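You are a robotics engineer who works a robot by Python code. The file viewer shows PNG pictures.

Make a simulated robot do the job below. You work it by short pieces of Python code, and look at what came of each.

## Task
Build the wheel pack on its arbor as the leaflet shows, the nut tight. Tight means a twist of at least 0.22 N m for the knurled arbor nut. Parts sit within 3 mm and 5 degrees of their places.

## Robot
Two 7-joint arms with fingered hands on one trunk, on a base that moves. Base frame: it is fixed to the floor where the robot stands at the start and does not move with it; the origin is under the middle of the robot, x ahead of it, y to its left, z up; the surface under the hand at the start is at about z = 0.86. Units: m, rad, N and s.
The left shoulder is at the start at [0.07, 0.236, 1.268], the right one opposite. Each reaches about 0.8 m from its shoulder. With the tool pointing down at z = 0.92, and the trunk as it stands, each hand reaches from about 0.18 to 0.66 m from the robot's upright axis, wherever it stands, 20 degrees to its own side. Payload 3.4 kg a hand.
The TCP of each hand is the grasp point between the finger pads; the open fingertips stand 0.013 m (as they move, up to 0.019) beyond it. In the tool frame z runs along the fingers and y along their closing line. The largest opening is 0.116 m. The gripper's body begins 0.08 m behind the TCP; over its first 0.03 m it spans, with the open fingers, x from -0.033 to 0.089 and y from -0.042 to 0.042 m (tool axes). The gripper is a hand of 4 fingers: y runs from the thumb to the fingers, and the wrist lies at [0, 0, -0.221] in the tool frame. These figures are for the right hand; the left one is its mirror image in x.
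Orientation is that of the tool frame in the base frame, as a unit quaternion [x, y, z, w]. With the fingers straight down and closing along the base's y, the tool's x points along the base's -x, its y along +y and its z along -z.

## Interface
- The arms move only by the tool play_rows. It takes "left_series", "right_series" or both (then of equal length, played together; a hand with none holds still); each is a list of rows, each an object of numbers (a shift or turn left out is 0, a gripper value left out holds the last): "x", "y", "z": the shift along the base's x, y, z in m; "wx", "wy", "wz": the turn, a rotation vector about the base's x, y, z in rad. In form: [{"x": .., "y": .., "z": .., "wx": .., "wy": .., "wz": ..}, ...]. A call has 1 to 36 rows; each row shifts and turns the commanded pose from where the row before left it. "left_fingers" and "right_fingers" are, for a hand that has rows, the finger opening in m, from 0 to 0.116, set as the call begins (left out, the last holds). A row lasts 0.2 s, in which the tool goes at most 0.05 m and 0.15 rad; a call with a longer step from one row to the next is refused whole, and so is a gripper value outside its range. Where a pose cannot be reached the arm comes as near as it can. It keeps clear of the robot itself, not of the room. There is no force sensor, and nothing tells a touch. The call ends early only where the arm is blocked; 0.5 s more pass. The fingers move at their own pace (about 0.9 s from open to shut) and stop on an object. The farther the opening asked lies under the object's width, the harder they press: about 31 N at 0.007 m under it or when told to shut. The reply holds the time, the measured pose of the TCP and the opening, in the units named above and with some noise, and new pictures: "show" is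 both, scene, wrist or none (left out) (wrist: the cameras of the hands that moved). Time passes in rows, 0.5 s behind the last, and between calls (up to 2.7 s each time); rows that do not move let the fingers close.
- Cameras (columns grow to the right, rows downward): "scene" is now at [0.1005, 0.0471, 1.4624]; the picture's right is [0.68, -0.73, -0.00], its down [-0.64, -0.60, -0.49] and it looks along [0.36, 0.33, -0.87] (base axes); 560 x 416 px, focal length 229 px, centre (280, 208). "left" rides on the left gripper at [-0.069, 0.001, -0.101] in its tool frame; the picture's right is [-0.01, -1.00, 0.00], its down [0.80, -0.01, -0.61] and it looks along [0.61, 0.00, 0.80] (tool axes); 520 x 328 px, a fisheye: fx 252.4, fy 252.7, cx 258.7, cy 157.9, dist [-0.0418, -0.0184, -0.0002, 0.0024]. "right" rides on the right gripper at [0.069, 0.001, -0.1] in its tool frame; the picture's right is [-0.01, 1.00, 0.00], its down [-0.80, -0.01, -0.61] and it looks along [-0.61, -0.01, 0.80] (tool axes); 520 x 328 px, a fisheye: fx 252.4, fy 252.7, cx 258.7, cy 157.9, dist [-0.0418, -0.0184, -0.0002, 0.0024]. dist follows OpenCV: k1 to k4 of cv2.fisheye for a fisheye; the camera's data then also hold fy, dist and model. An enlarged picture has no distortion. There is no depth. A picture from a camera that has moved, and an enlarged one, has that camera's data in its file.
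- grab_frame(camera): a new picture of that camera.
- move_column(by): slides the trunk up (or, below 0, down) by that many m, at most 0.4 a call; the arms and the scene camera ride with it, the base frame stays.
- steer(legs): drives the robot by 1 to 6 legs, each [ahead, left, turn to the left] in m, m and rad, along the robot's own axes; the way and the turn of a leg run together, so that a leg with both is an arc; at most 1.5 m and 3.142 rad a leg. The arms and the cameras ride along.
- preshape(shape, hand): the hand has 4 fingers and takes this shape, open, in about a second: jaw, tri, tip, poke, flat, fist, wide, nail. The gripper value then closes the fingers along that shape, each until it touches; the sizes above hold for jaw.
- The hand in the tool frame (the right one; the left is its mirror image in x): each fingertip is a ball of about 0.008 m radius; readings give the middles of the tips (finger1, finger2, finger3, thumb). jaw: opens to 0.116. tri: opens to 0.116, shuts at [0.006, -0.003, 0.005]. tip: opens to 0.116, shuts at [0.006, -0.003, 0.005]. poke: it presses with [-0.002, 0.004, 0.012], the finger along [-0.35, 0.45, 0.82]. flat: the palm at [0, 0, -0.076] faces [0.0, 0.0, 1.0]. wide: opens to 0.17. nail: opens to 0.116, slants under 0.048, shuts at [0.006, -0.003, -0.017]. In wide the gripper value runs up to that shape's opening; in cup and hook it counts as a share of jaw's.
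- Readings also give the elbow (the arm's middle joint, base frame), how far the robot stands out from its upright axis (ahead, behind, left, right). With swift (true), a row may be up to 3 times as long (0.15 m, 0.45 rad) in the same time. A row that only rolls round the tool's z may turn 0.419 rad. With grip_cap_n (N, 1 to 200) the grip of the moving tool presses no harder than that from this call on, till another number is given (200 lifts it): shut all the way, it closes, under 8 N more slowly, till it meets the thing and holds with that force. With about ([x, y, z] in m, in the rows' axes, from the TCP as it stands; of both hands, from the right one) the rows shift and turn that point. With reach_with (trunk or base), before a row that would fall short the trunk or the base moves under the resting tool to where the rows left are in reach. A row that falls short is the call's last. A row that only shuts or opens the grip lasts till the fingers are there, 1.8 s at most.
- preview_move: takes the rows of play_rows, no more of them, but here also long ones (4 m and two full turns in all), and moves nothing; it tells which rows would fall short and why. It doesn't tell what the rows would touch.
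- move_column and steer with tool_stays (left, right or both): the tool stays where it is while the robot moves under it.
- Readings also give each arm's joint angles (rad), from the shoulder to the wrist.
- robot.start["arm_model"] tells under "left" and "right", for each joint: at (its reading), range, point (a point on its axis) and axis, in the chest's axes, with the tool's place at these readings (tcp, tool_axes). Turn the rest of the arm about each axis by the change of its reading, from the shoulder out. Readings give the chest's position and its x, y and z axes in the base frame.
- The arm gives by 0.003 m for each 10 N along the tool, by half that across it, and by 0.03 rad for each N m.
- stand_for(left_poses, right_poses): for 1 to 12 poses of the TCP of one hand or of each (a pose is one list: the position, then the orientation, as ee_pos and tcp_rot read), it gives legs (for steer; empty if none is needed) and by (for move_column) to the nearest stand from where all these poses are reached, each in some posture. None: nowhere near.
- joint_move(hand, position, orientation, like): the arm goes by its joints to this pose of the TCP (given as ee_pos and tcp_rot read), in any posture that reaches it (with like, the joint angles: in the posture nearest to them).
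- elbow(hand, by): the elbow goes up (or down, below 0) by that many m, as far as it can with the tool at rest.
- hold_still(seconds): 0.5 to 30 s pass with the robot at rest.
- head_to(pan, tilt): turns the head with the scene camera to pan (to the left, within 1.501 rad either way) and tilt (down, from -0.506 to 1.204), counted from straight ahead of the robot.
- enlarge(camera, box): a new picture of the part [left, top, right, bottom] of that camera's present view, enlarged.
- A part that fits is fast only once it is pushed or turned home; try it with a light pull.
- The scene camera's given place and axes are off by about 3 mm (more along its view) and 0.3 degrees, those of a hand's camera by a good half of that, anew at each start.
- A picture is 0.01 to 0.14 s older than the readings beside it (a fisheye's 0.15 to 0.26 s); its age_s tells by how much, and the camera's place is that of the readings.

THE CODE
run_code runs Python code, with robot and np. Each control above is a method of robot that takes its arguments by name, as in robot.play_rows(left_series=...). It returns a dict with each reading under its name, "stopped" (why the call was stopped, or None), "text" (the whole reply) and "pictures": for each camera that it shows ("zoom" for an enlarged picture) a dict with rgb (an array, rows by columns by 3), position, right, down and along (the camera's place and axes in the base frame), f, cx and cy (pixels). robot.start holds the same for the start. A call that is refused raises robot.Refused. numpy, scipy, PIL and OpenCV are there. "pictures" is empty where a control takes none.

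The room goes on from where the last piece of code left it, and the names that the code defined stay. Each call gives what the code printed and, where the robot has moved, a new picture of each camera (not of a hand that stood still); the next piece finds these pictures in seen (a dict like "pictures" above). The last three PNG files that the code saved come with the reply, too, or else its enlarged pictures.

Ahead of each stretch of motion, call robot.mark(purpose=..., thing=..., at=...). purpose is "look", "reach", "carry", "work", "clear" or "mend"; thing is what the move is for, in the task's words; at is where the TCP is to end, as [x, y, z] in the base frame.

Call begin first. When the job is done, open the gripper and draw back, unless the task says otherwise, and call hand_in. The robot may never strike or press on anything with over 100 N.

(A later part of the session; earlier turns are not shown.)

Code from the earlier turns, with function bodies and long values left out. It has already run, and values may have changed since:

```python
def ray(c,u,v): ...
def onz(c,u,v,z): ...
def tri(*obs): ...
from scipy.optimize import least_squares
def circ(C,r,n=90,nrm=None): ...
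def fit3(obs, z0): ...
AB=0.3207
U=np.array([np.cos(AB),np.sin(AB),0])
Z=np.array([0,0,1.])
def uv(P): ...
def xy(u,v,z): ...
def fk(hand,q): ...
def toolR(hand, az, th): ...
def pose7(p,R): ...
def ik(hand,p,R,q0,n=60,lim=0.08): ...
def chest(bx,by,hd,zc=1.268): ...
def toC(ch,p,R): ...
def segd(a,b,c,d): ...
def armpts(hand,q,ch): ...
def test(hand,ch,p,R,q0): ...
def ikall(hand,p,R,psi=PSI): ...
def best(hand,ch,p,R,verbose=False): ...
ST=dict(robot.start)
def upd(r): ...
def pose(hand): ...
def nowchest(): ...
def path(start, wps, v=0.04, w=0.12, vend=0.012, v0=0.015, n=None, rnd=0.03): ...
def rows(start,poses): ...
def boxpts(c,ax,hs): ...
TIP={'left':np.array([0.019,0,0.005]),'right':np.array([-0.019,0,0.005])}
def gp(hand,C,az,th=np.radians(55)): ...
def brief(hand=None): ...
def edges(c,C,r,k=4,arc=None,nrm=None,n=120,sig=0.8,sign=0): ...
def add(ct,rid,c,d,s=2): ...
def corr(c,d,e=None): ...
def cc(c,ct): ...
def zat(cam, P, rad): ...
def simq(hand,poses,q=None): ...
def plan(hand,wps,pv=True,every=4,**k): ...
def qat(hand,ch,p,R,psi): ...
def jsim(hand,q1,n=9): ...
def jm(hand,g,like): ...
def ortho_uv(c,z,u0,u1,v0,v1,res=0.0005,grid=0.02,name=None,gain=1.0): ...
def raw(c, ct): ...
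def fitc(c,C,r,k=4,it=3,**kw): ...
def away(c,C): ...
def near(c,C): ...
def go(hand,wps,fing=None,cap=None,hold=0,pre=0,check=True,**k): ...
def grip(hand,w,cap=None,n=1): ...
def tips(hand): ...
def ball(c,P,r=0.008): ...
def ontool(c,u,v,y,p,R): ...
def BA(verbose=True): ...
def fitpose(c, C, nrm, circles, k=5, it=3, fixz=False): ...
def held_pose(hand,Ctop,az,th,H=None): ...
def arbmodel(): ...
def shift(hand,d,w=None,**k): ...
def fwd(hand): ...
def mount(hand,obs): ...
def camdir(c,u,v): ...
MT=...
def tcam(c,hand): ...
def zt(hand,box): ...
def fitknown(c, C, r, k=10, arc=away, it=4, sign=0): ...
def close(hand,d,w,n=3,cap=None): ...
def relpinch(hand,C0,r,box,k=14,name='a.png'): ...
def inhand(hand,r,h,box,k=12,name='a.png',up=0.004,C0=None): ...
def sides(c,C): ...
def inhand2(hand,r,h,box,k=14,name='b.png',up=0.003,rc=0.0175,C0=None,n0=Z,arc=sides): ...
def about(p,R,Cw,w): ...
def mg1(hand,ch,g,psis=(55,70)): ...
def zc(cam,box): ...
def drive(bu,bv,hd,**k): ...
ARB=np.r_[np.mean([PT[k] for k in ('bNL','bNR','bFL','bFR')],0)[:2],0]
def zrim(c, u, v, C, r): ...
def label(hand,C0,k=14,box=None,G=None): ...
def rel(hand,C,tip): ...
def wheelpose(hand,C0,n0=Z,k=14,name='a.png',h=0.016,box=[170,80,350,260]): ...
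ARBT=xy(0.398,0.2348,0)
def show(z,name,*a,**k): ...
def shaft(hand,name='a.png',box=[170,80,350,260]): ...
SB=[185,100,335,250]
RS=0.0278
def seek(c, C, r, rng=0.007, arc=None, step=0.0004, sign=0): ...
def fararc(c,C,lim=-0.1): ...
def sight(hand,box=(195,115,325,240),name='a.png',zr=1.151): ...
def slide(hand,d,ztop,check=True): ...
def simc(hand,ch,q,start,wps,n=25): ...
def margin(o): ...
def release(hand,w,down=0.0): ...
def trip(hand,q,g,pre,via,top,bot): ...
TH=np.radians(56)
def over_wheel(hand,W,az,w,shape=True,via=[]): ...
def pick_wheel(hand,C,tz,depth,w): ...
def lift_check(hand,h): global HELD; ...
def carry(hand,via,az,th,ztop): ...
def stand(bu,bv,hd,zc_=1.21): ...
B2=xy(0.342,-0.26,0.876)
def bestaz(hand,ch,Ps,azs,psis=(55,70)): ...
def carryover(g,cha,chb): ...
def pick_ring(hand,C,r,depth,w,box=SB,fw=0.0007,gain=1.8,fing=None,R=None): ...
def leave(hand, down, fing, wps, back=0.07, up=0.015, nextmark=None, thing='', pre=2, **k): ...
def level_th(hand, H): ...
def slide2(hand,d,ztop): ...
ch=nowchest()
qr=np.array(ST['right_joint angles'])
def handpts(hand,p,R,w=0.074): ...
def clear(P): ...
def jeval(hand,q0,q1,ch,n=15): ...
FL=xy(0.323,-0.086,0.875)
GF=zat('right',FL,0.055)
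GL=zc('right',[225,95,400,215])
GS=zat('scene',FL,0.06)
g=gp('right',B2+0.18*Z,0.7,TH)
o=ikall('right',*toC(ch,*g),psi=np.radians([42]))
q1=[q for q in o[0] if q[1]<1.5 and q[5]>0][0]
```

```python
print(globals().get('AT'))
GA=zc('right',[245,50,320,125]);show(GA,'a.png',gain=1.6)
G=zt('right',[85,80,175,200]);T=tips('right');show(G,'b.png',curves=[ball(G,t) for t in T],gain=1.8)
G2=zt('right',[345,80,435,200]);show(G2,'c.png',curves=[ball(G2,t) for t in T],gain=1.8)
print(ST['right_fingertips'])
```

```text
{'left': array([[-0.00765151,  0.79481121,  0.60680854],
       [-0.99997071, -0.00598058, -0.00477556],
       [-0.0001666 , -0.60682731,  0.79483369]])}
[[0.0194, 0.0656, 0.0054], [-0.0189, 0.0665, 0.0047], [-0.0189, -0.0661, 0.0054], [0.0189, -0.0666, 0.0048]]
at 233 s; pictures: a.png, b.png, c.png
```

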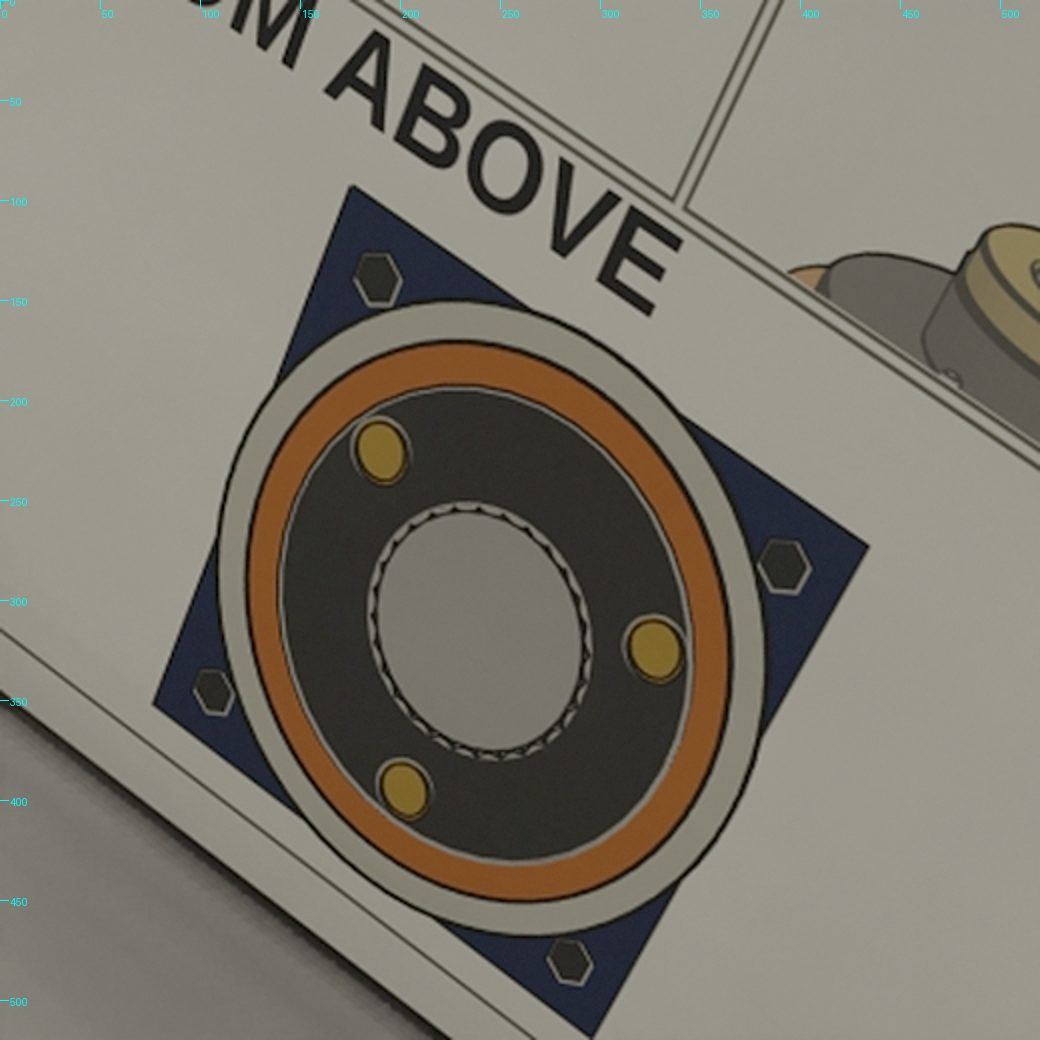

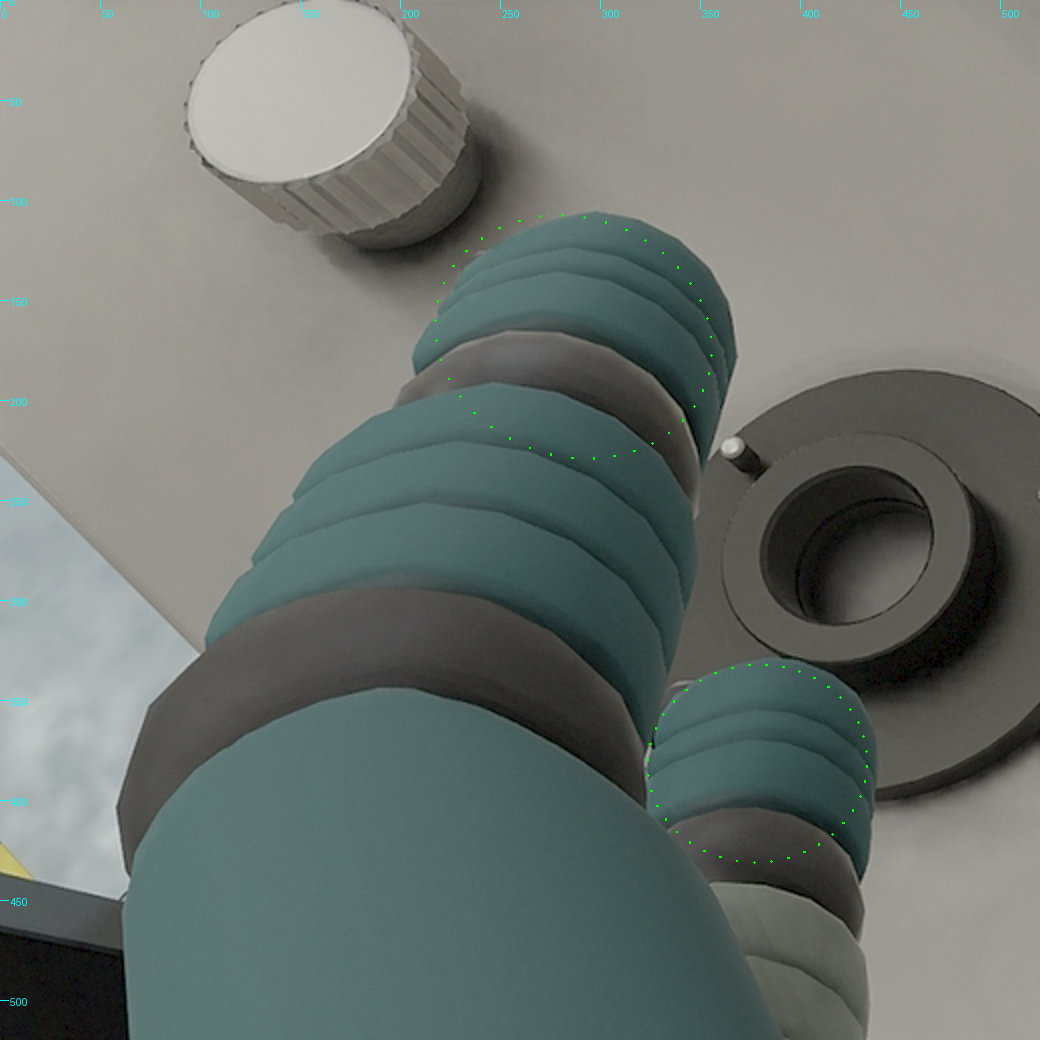

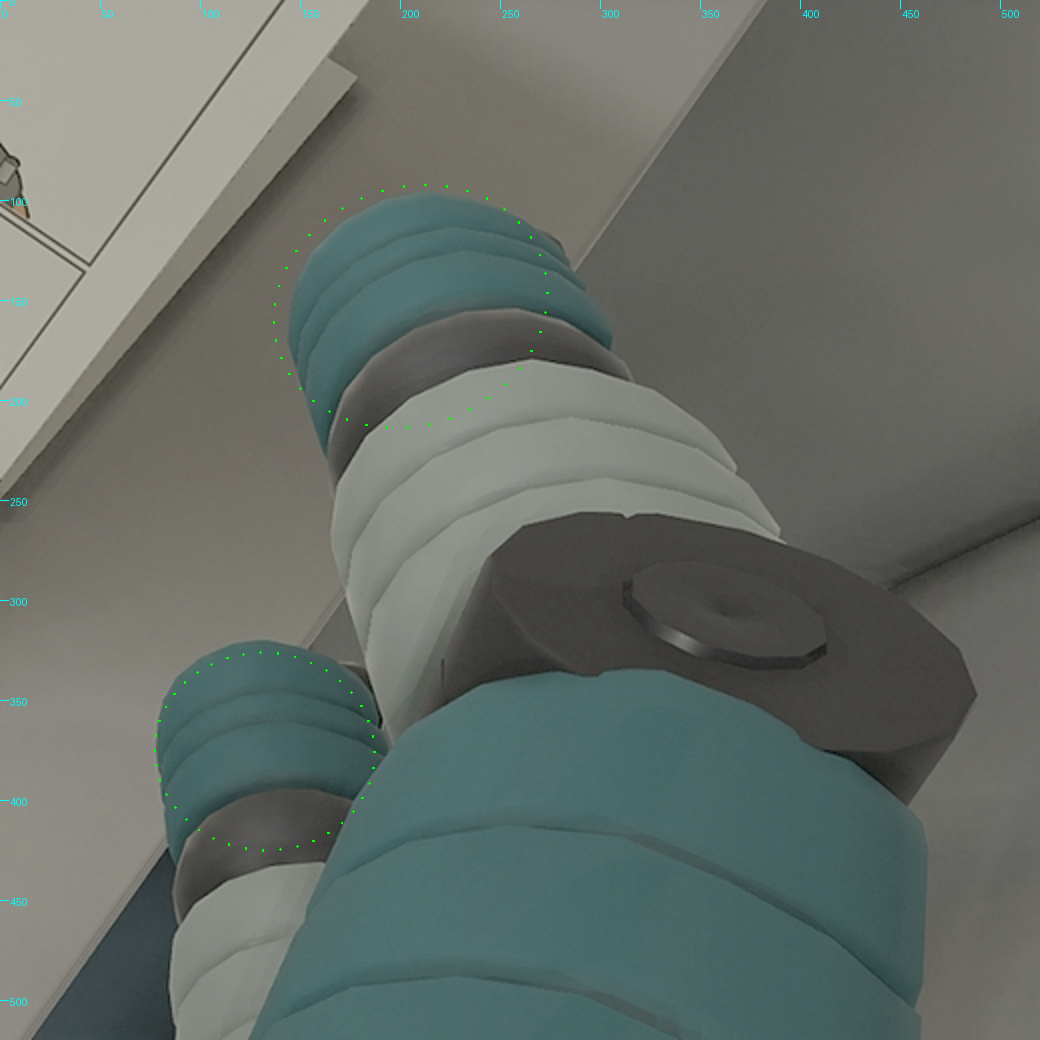

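```python
import cv2
MT['right']=np.array([0.069,0.0002,-0.1])
Hm=cv2.getPerspectiveTransform(np.float32([[176,92],[435,273],[296,519],[76,352]]),np.float32([[-.06,.06],[.06,.06],[.06,-.06],[-.06,-.06]]))
q=cv2.perspectiveTransform(np.float32([[[191,225],[327,324],[202,394],[240,315],[189,139],[392,283]]]),Hm)[0];print(q,np.degrees(np.arctan2(q[:,1],q[:,0])),np.hypot(*q.T))
G=zt('right',[215,170,310,250]);C=seek(G,B2,RS,rng=0.012,step=0.001,arc=away(G,B2));C,m,n=fitknown(G,C,RS,k=8);print(uv(C),m,n);show(G,'a.png',curves=[circ(C,RS),circ(C,0.017)],gain=2)
B2m=C.copy()
K2=xy(0.251,-0.217,0.872);GK=zat('right',K2,0.02);show(GK,'b.png',gain=1.5)
GF2=zat('right',FL,0.055);show(GF2,'c.png',gain=2.2)
```

```text
[[-0.03369804  0.01965109]
 [ 0.0332758   0.0193233 ]
 [-0.00019917 -0.03890268]
 [ 0.00018049  0.00066342]
 [-0.04799811  0.04787102]
 [ 0.0478984   0.04763398]] [149.75128   30.143785 -90.293335  74.78045  135.07596   44.841415] [0.03900927 0.03847946 0.03890319 0.00068754 0.06778977 0.06755186]
[ 0.3413 -0.2672  0.872 ] 6.352068901580715e-05 72
at 233 s; pictures: a.png, b.png, c.png
```

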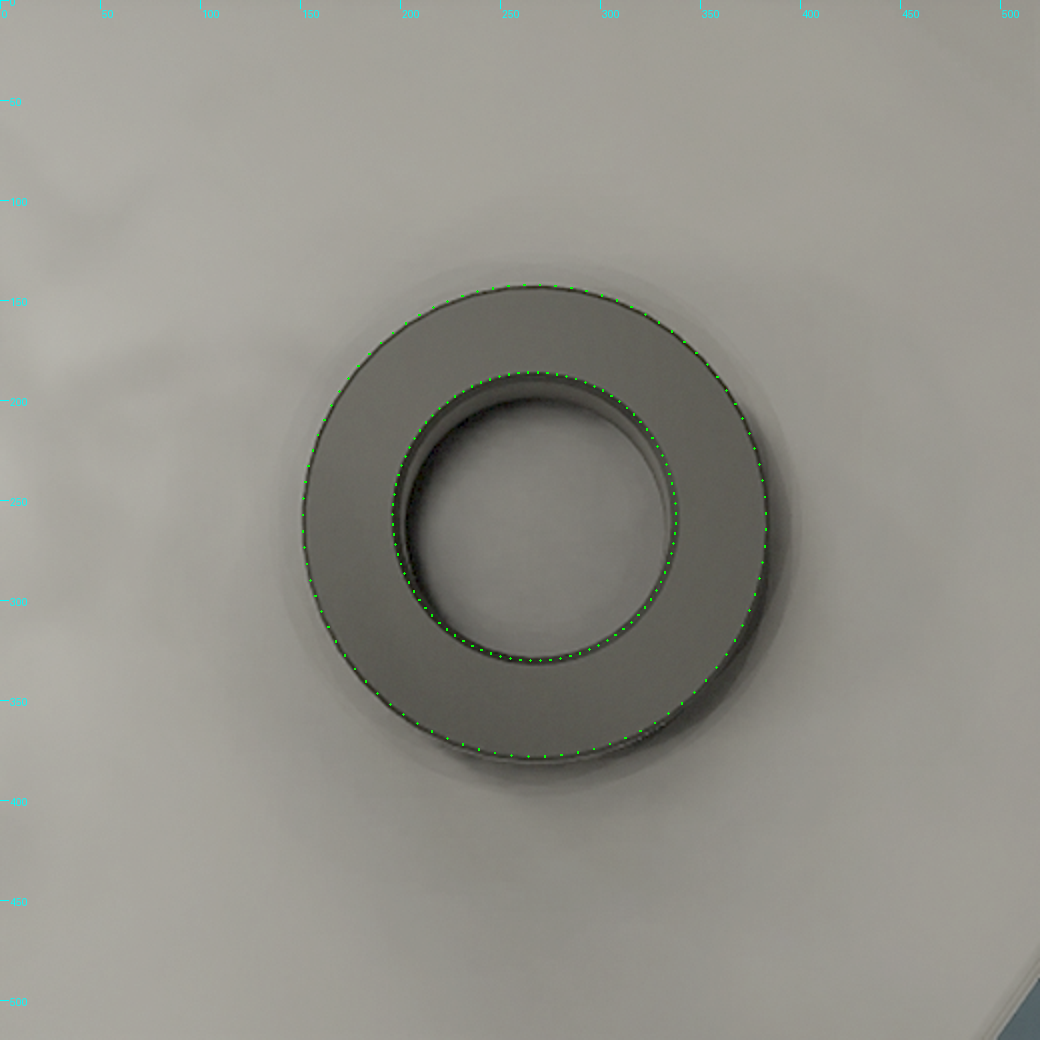

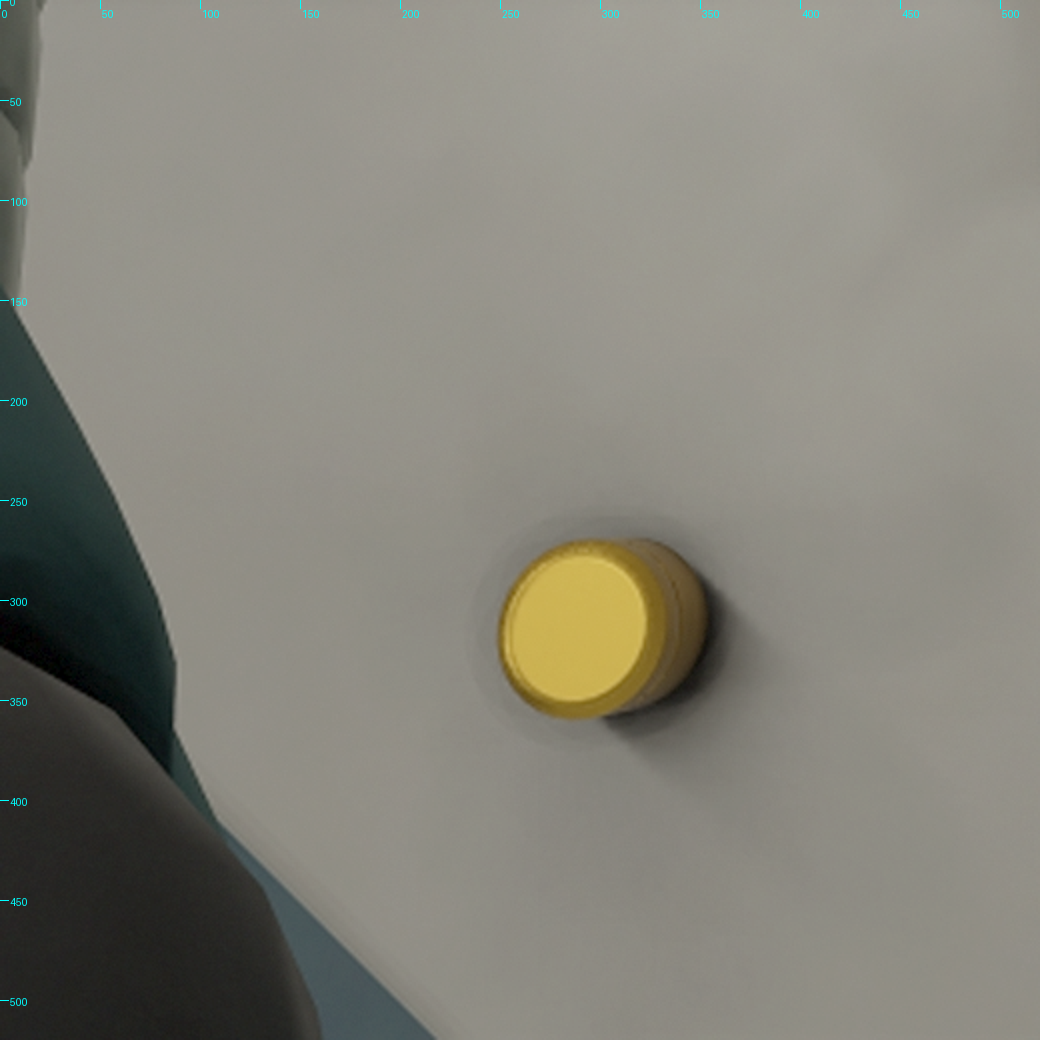

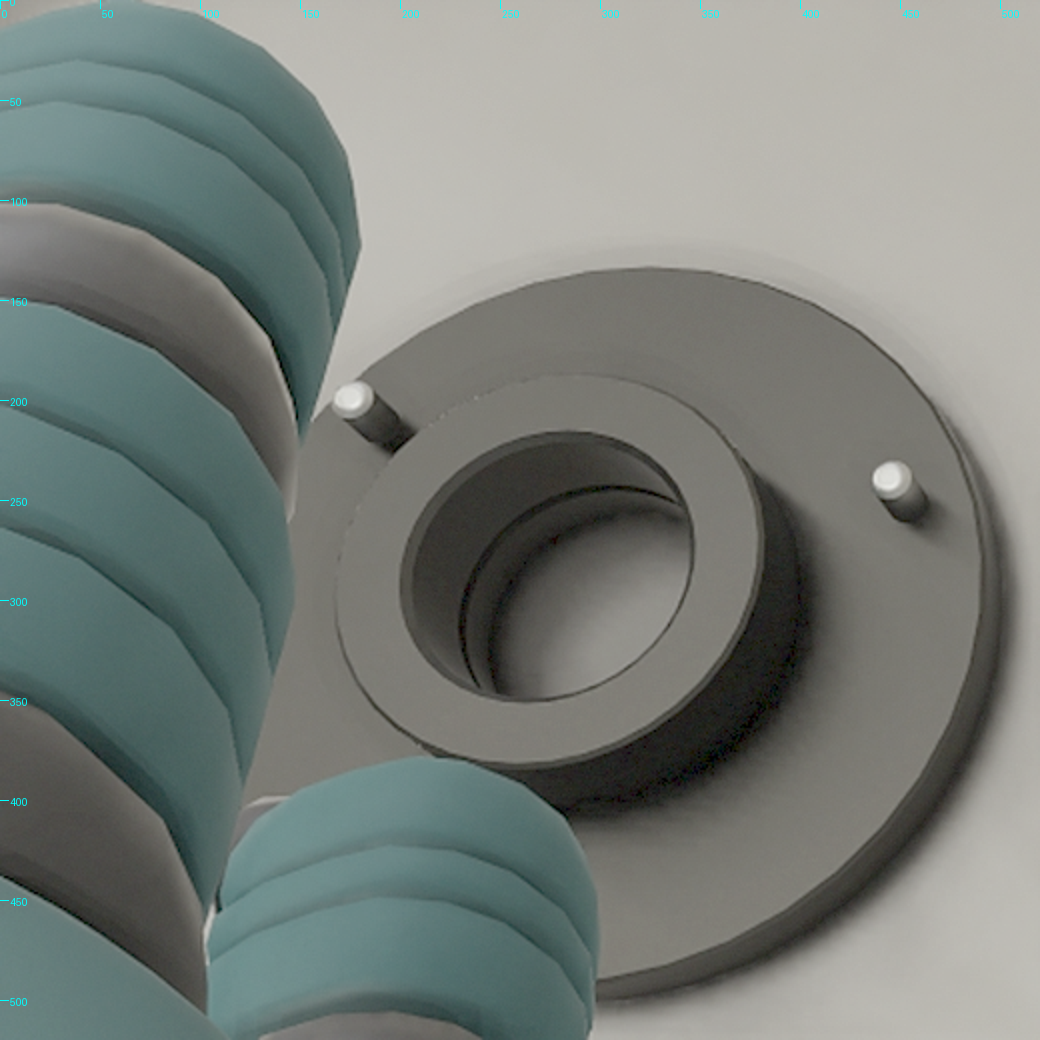

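```python
for a,b in (((114,165),(176,199)),((398,204),(445,239))):
    P,e=tri((GF,*a),(GF2,*b));print('peg',uv(P),np.round(e,4))
C=B2m.copy();C[2]=0.8755
Cc=pick_ring('right',C,RS,0.004,0.038,fing=0.072,gain=2.0,R=toolR('right',AB+0.2,TH));brief('right')
```

```text
peg [ 0.3189 -0.0483  0.8741] [0.0015 0.0015]
peg [ 0.3528 -0.1066  0.874 ] [0.0013 0.0013]
part rel pinch: fwd 0.5 right -1.8 up 1.0 mm [ 0.342  -0.2641  0.8739]
closed 0.0323 [[0.0183, 0.0025, -0.0045], [-0.019, 0.0327, 0.0054], [-0.0188, -0.0317, 0.0044], [0.0191, -0.0089, -0.0022]]
right tcp [ 0.4122 -0.1413  0.8863] pinch uv [ 0.3404 -0.2653  0.8677] tilt 56.3 w 0.0323 q [-0.658, 0.393, 0.935, 1.845, -1.56, 1.098, -2.669] elb [-0.05 -0.09  1.01]
t 236.6 base [-0.0545, 0.2673, 0.268] chest [-0.053, 0.2656, 1.2091] stopped None
at 237 s; pictures: scene, right, a.png
```

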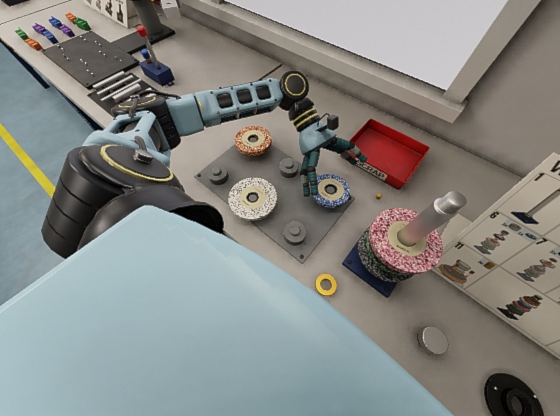

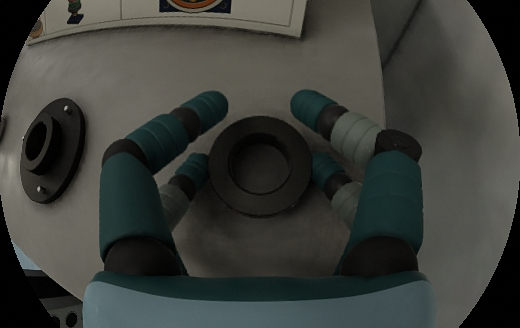

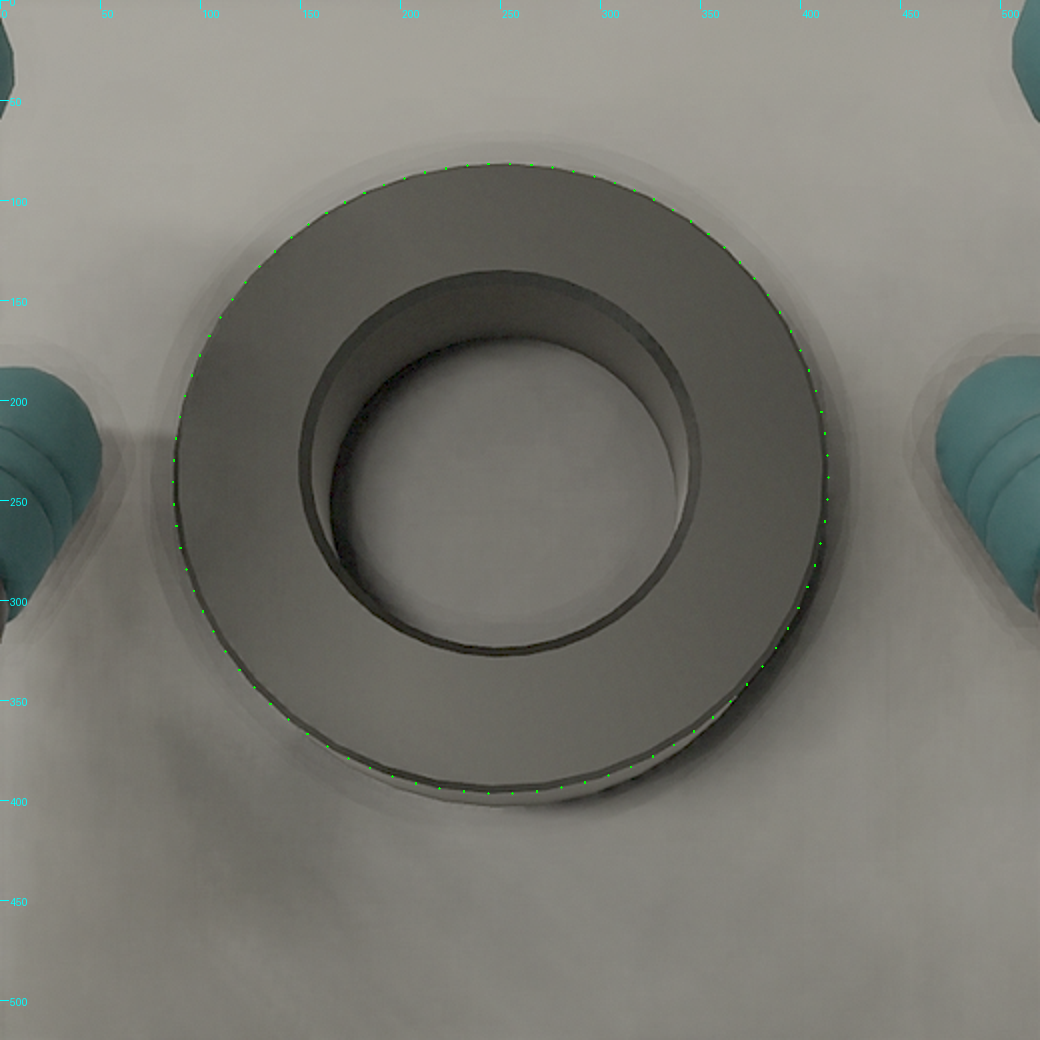

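```python
robot.mark(purpose='carry',thing='black spacer',at=gp('right',ARB+1.023*Z,1.8,TH)[0].tolist())
shift('right',0.03*Z,v=0.013,v0=0.004,vend=0.012);print(ST['right_grip_width'],ST['right_fingertips'])
HELD=inhand('right',RS,0.015,SB,name=None,up=0.004)
G=zt('right',SB);p,R=pose('right');C=p+R@HELD['c'];show(G,'a.png',curves=[circ(C,RS),circ(C,0.017),circ(C-0.015*Z,0.016)],gain=2)
via=[(xy(0.39,-0.12,1.04),0.85),(xy(0.415,0.12,1.18),1.6)]
wps=[held_pose('right',P,a,TH) for P,a in via]+[held_pose('right',ARBT+1.176*Z,1.8,TH)]
plan('right',wps,v=0.04,w=0.10,rnd=0.06)
print([round(clear(handpts('right',*x,w=0.05)),3) for x in path(pose('right'),wps,n=12,rnd=0.06)])
```

```text
0.0412 [[0.0186, 0.0273, 0.0052], [-0.0195, 0.0331, 0.0068], [-0.0185, -0.033, 0.0062], [0.0195, -0.0277, 0.0043]]
held: fwd 2.7 right 0.2 up 3.4 mm; res 0.11
right 20 rows
   0 True [-0.69  0.43  0.98  1.95 -1.54  1.15 -2.57] [-0.06 -0.1   1.01] 0.378
   4 True [-0.66  0.63  0.99  2.08 -1.38  1.34 -2.51] [-0.04 -0.15  1.04] 0.378
   8 True [-0.51  0.93  0.86  2.15 -1.17  1.42 -2.4 ] [ 0.02 -0.2   1.07] 0.365
   12 True [-0.2   1.54  0.45  2.13 -0.71  1.16 -2.51] [ 0.1  -0.25  1.21] 0.254
   16 True [-0.54  2.22  0.71  2.01 -0.08  0.98 -2.93] [ 0.19 -0.18  1.35] 0.149
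   19 True [-0.65  2.39  0.84  1.97  0.01  0.93 -2.97] [ 0.22 -0.15  1.37] 0.107
   every row is in reach
[np.float64(0.017), np.float64(0.053), np.float64(0.091), np.float64(0.11), np.float64(0.116), np.float64(0.124), np.float64(0.111), np.float64(0.072), np.float64(0.04), np.float64(0.015), np.float64(-0.011), np.float64(-0.015)]
at 238 s; pictures: scene, right, a.png
```

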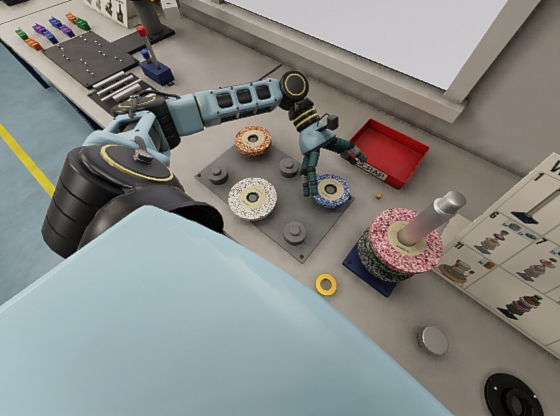

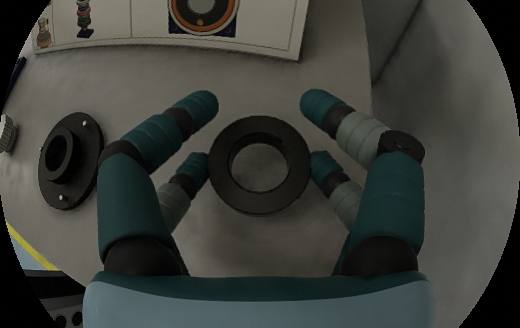

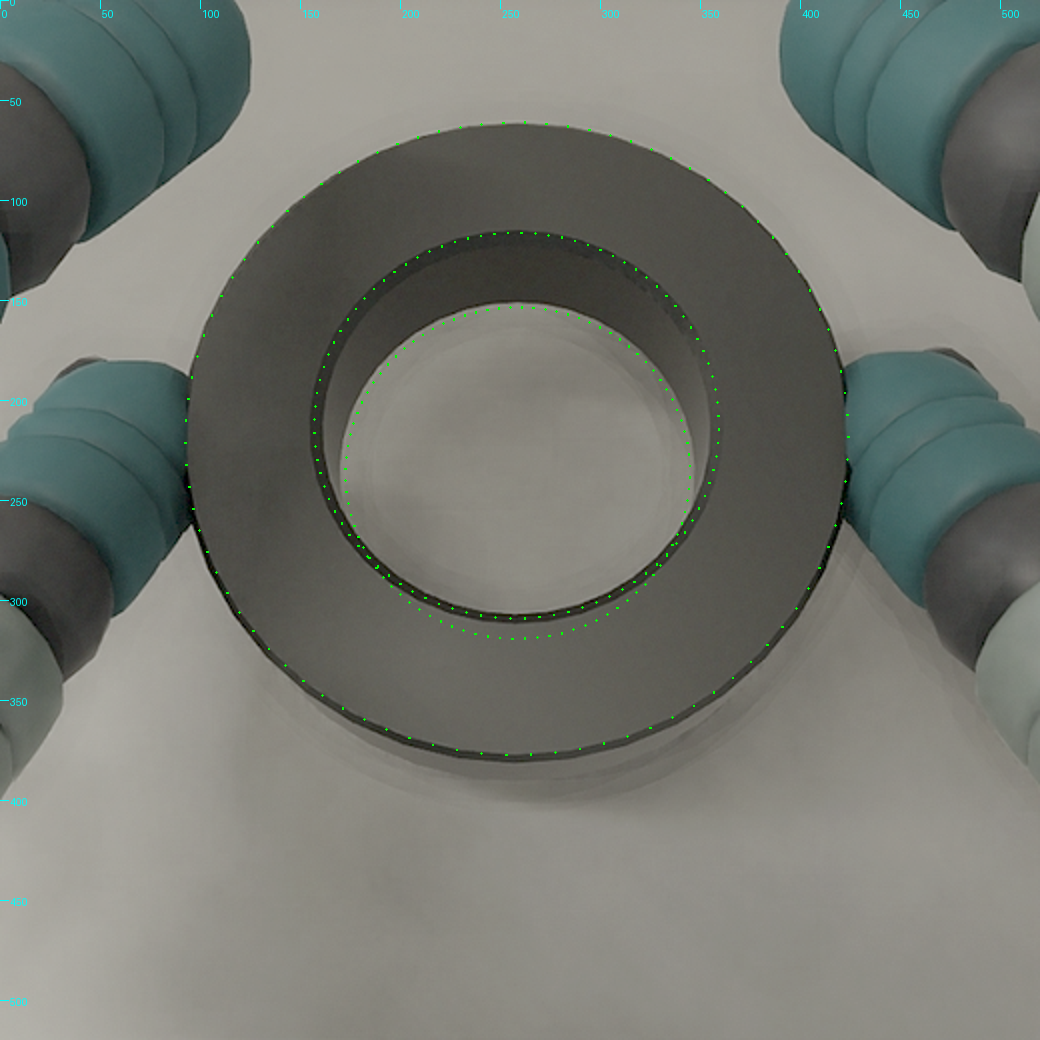

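```python
def ringpose(hand,C0,h,r=RS,n0=Z,name='a.png',box=SB,gain=2,k=6,rin=0.0172,rb=0.016):
    p,R=pose(hand);G=zt(hand,box);C=np.array(C0,float);n=np.array(n0,float)
    for it in range(4):
        kk=k if it==0 else 3;fa=fararc(G,C,0.3);aw=away(G,C)
        D=[(r,0.0004,np.array([ray(G,u,v) for u,v in edges(G,C,r,k=kk,nrm=n,arc=aw)])),(r,0.0004,np.array([ray(G,u,v) for u,v in edges(G,C,r,k=kk,nrm=n,arc=lambda q:not aw(q))])),(rb,h-0.001,np.array([ray(G,u,v) for u,v in edges(G,C-(h-0.001)*n,rb,k=kk+2,nrm=n,arc=fa)]))]
        def ff(x):
            nn=np.array([x[3],x[4],1.]);nn/=np.linalg.norm(nn);out=[]
            for r_,dz,d in D:
                if len(d)==0: continue
                c=x[:3]-dz*nn;t=((c-G['position'])@nn)/(d@nn);out.append(np.linalg.norm(G['position']+d*t[:,None]-c,axis=1)-r_)
            return np.concatenate(out)
        s=least_squares(ff,np.r_[C,n[:2]/n[2]],loss='cauchy',f_scale=0.00015,x_scale=[.001,.001,.001,.02,.02]);C=s.x[:3];n=np.r_[s.x[3:5],1];n/=np.linalg.norm(n)
    f,rt=fwd(hand);d=C-(p+R@TIP[hand]);print('ring rel pinch: fwd %.1f right %.1f up %.1f mm; normal fwd %.1f right %.1f deg; res %.2f'%(d@f*1e3,d@rt*1e3,d[2]*1e3,np.degrees(n@f),np.degrees(n@rt),np.median(abs(s.fun))*1e3),uv(C))
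    show(G,name,curves=[circ(C,r,nrm=n),circ(C,rin,nrm=n),circ(C-(h-0.001)*n,rb,nrm=n)],gain=gain)
    return dict(c=R.T@(C-p),n=R.T@n,h=h,r=r)
p,R=pose('right');HELD=ringpose('right',p+R@HELD['c'],0.015);print(np.degrees(level_th('right',HELD)))
qr=np.array(ST['right_joint angles']);ch=nowchest()
for via in ([(xy(0.40,-0.12,0.96),0.8),(xy(0.42,0.06,1.02),1.3),(xy(0.41,0.15,1.18),1.65)],[(xy(0.40,-0.10,0.95),0.6),(xy(0.42,0.08,1.0),1.1),(xy(0.41,0.15,1.18),1.5)],[(xy(0.40,-0.15,0.96),1.1),(xy(0.43,0.02,1.02),1.7),(xy(0.41,0.14,1.18),1.8)]):
    wps=[held_pose('right',P,a,TH) for P,a in via]+[held_pose('right',ARBT+1.176*Z,1.8,TH)]
    q1,o=simc('right',ch,qr,pose('right'),wps,n=40);print(margin(o),q1.round(2),[round(float(clear(handpts('right',*x,w=0.05))),3) for x in path(pose('right'),wps,n=12,rnd=0.06)])
print(robot.preview_move(right_series=rows(pose('right'),path(pose('right'),wps,v=0.04,w=0.1)))['text'])
```

```text
ring rel pinch: fwd 2.0 right 0.2 up 4.9 mm; normal fwd -0.6 right 0.2 deg; res 0.05 [ 0.3421 -0.2642  0.9031]
55.746636452008985
(0.33, True, 1.04, 1.56) [ 1.03  0.56 -0.57  1.98 -1.2   1.54 -2.09] [0.007, 0.025, 0.043, 0.061, 0.061, 0.063, 0.066, 0.04, 0.021, 0.013, -0.011, -0.015]
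(0.17, True, 0.94, 1.58) [ 1.    0.52 -0.53  1.98 -1.23  1.58 -2.08] [0.006, 0.022, 0.038, 0.055, 0.058, 0.06, 0.032, 0.016, 0.007, 0.008, -0.011, -0.015]
(0.12, True, 1.06, 1.69) [ 1.03  0.56 -0.57  1.98 -1.2   1.54 -2.09] [0.006, 0.02, 0.034, 0.048, 0.053, 0.052, 0.059, 0.087, 0.048, 0.017, -0.01, -0.015]
every row is in reach
right fingertips at the last pose, as now bent (base frame): [[0.317, 0.378, 1.203], [0.333, 0.364, 1.171], [0.276, 0.329, 1.171], [0.271, 0.349, 1.204]]
at 238 s; pictures: scene, a.png
```

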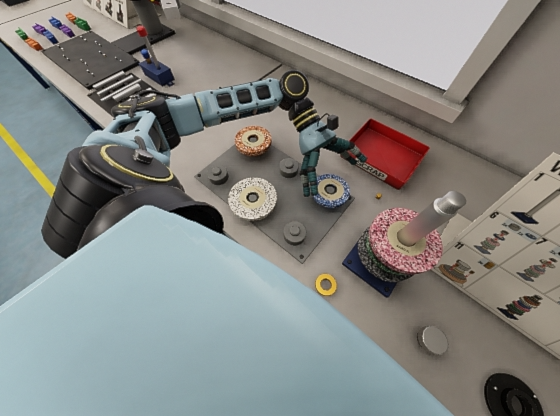

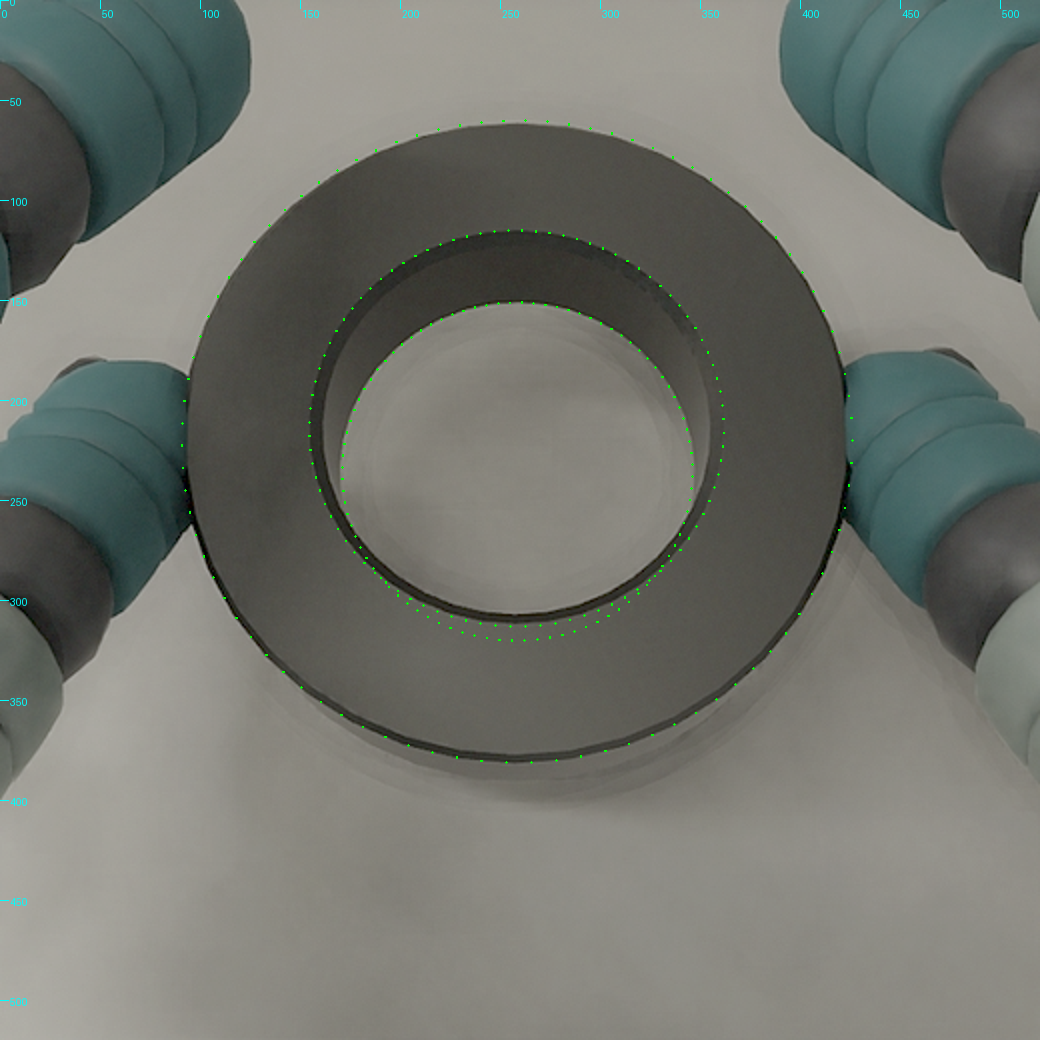

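```python
HELD=inhand('right',RS,0.015,SB,name=None,up=0.004)
th=np.radians(54.5)
r=carry('right',[(xy(0.40,-0.12,0.96),0.8),(xy(0.42,0.06,1.03),1.3),(xy(0.41,0.145,1.19),1.65)],1.8,th,1.178)
HELD=inhand('right',RS,0.015,SB,name=None,up=0.004)
d=sight('right');print(d)
```

```text
held: fwd 2.7 right 0.2 up 3.5 mm; res 0.11
right tcp [0.303  0.3532 1.1923] pinch uv [0.4005 0.233  1.1739] tilt 54.7 w 0.0411 q [1.068, 0.599, -0.602, 1.991, -1.176, 1.52, -2.086] elb [ 0.3  -0.12  1.12]
t 242.8 base [-0.0545, 0.2673, 0.268] chest [-0.0514, 0.2692, 1.2108] stopped None
held: fwd 2.2 right 0.3 up 3.3 mm; res 0.11
arbor rel bore: fwd 8.2 right -2.1 mm, part top above rim 26.2 mm; r 12.0 res 0.17 n 61 [0.3965 0.2427 1.151 ]
None
at 243 s; pictures: scene, right, a.png
```

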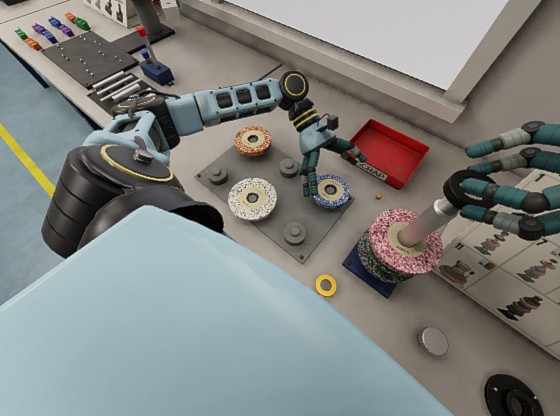

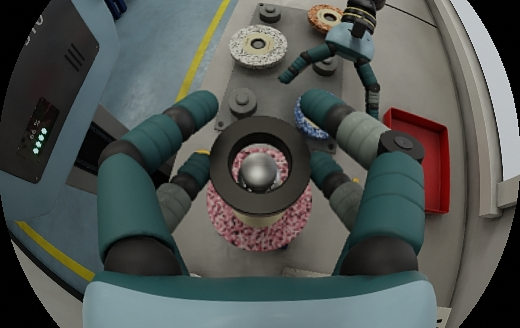

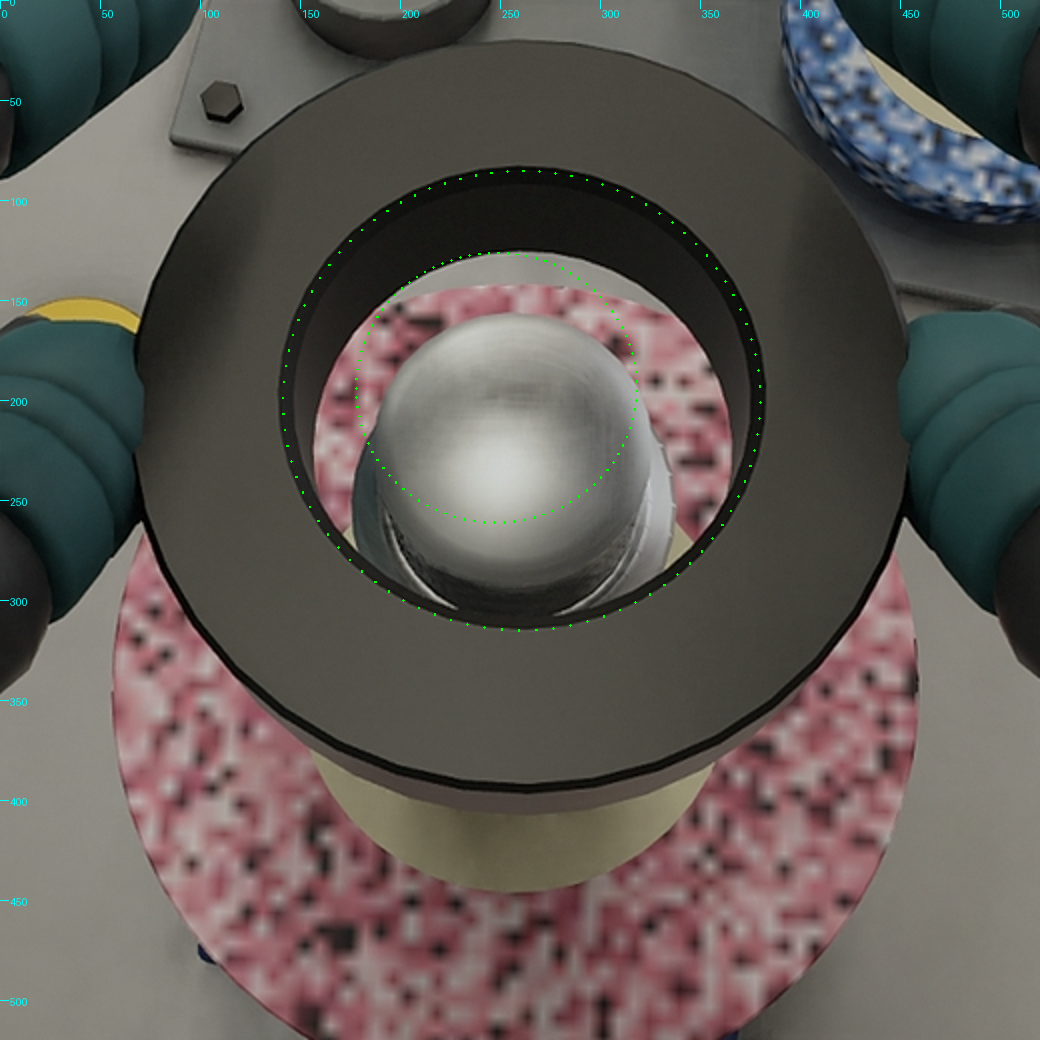

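```python
def sight(hand,box=(195,115,325,240),name='a.png',zr=1.151,px=None,rng=0.004):
    p,R=pose(hand);G=zt(hand,box);C=p+R@HELD['c'];A=ARB+zr*Z
    if px is not None: A=onz(G,*px,zr);rng=0.0015
    A=seek(G,A,0.0121,rng=rng,arc=fararc(G,A));A,r,m,n=fitc(G,A,0.0121,k=4,it=2,arc=fararc(G,A))
    f,rt=fwd(hand);d=A-C;print('arbor rel bore: fwd %.1f right %.1f mm, part top above rim %.1f mm; r %.1f res %.2f n %d'%(d@f*1e3,d@rt*1e3,-d[2]*1e3,r*1e3,m*1e3,n),uv(A))
    show(G,name,curves=[circ(A,r),circ(C,0.017),circ(A-0.024*Z,0.015)],gain=1.2)
    return d*[1,1,0] if abs(r-0.0121)<0.0005 and m<0.00015 else None
d=sight('right',px=(256,226));print(d)
```

```text
arbor rel bore: fwd 2.5 right -0.8 mm, part top above rim 26.2 mm; r 12.0 res 0.09 n 63 [0.399  0.2375 1.151 ]
[-0.00197087  0.00174277 -0.        ]
at 243 s; pictures: a.png
```

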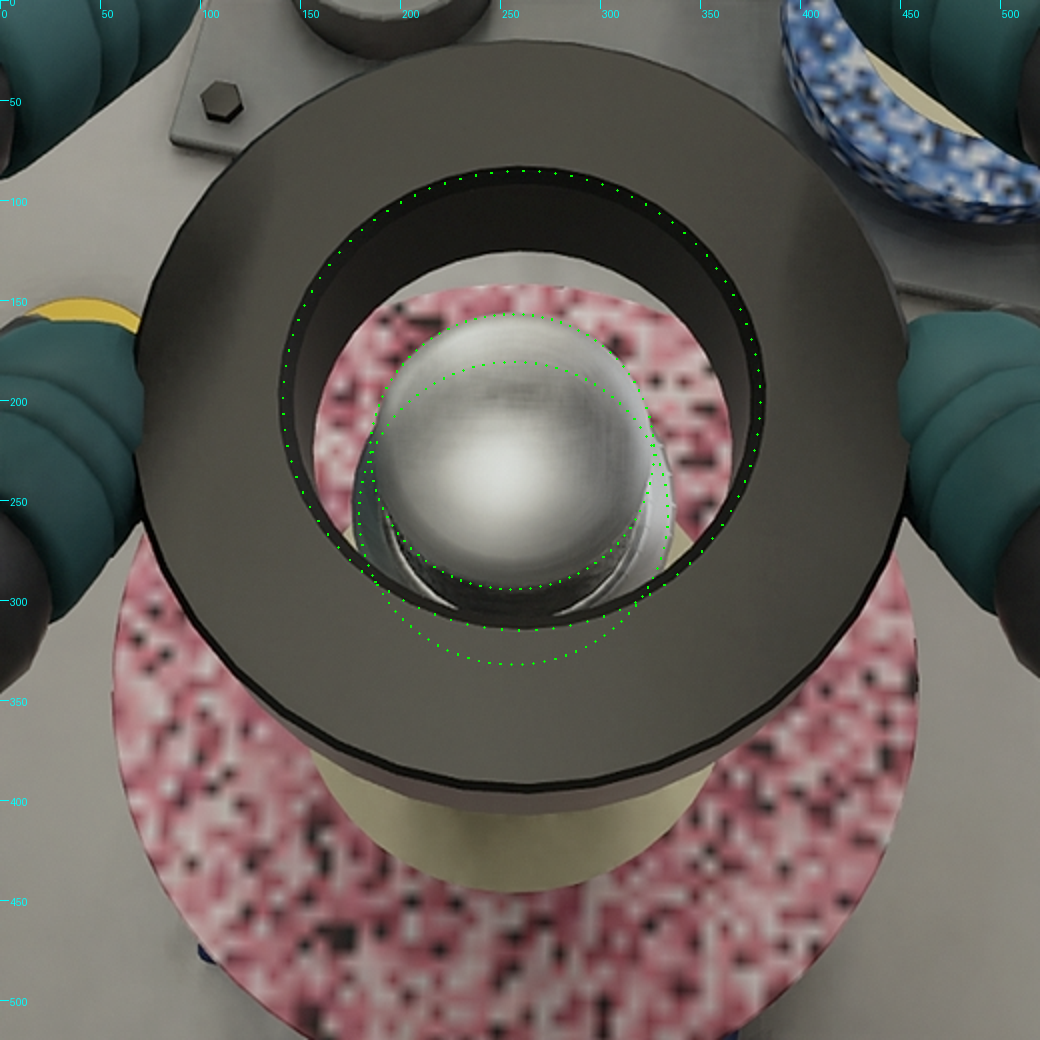

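```python
r=slide('right',d,1.028);brief('right')
G=zt('right',SB);p,R=pose('right');C=p+R@HELD['c'];show(G,'b.png',curves=[circ(C,RS),circ(C,0.017)],gain=1.6)
G=zat('scene',ARB+1.02*Z,0.08);show(G,'a.png',curves=[circ(ARB+1.027*Z,RS),circ(ARB+1.012*Z,RS)],gain=1.3)
```

```text
part top at [0.3985 0.2369 1.0304] None
right tcp [0.3007 0.3542 1.0455] pinch uv [0.3986 0.2346 1.0271] tilt 54.7 w 0.041 q [0.7, 0.705, -0.698, 2.066, -1.365, 1.349, -2.374] elb [ 0.24 -0.14  1.06]
t 245.9 base [-0.0545, 0.2673, 0.268] chest [-0.0511, 0.2689, 1.2108] stopped None
at 246 s; pictures: scene, right, b.png, a.png
```

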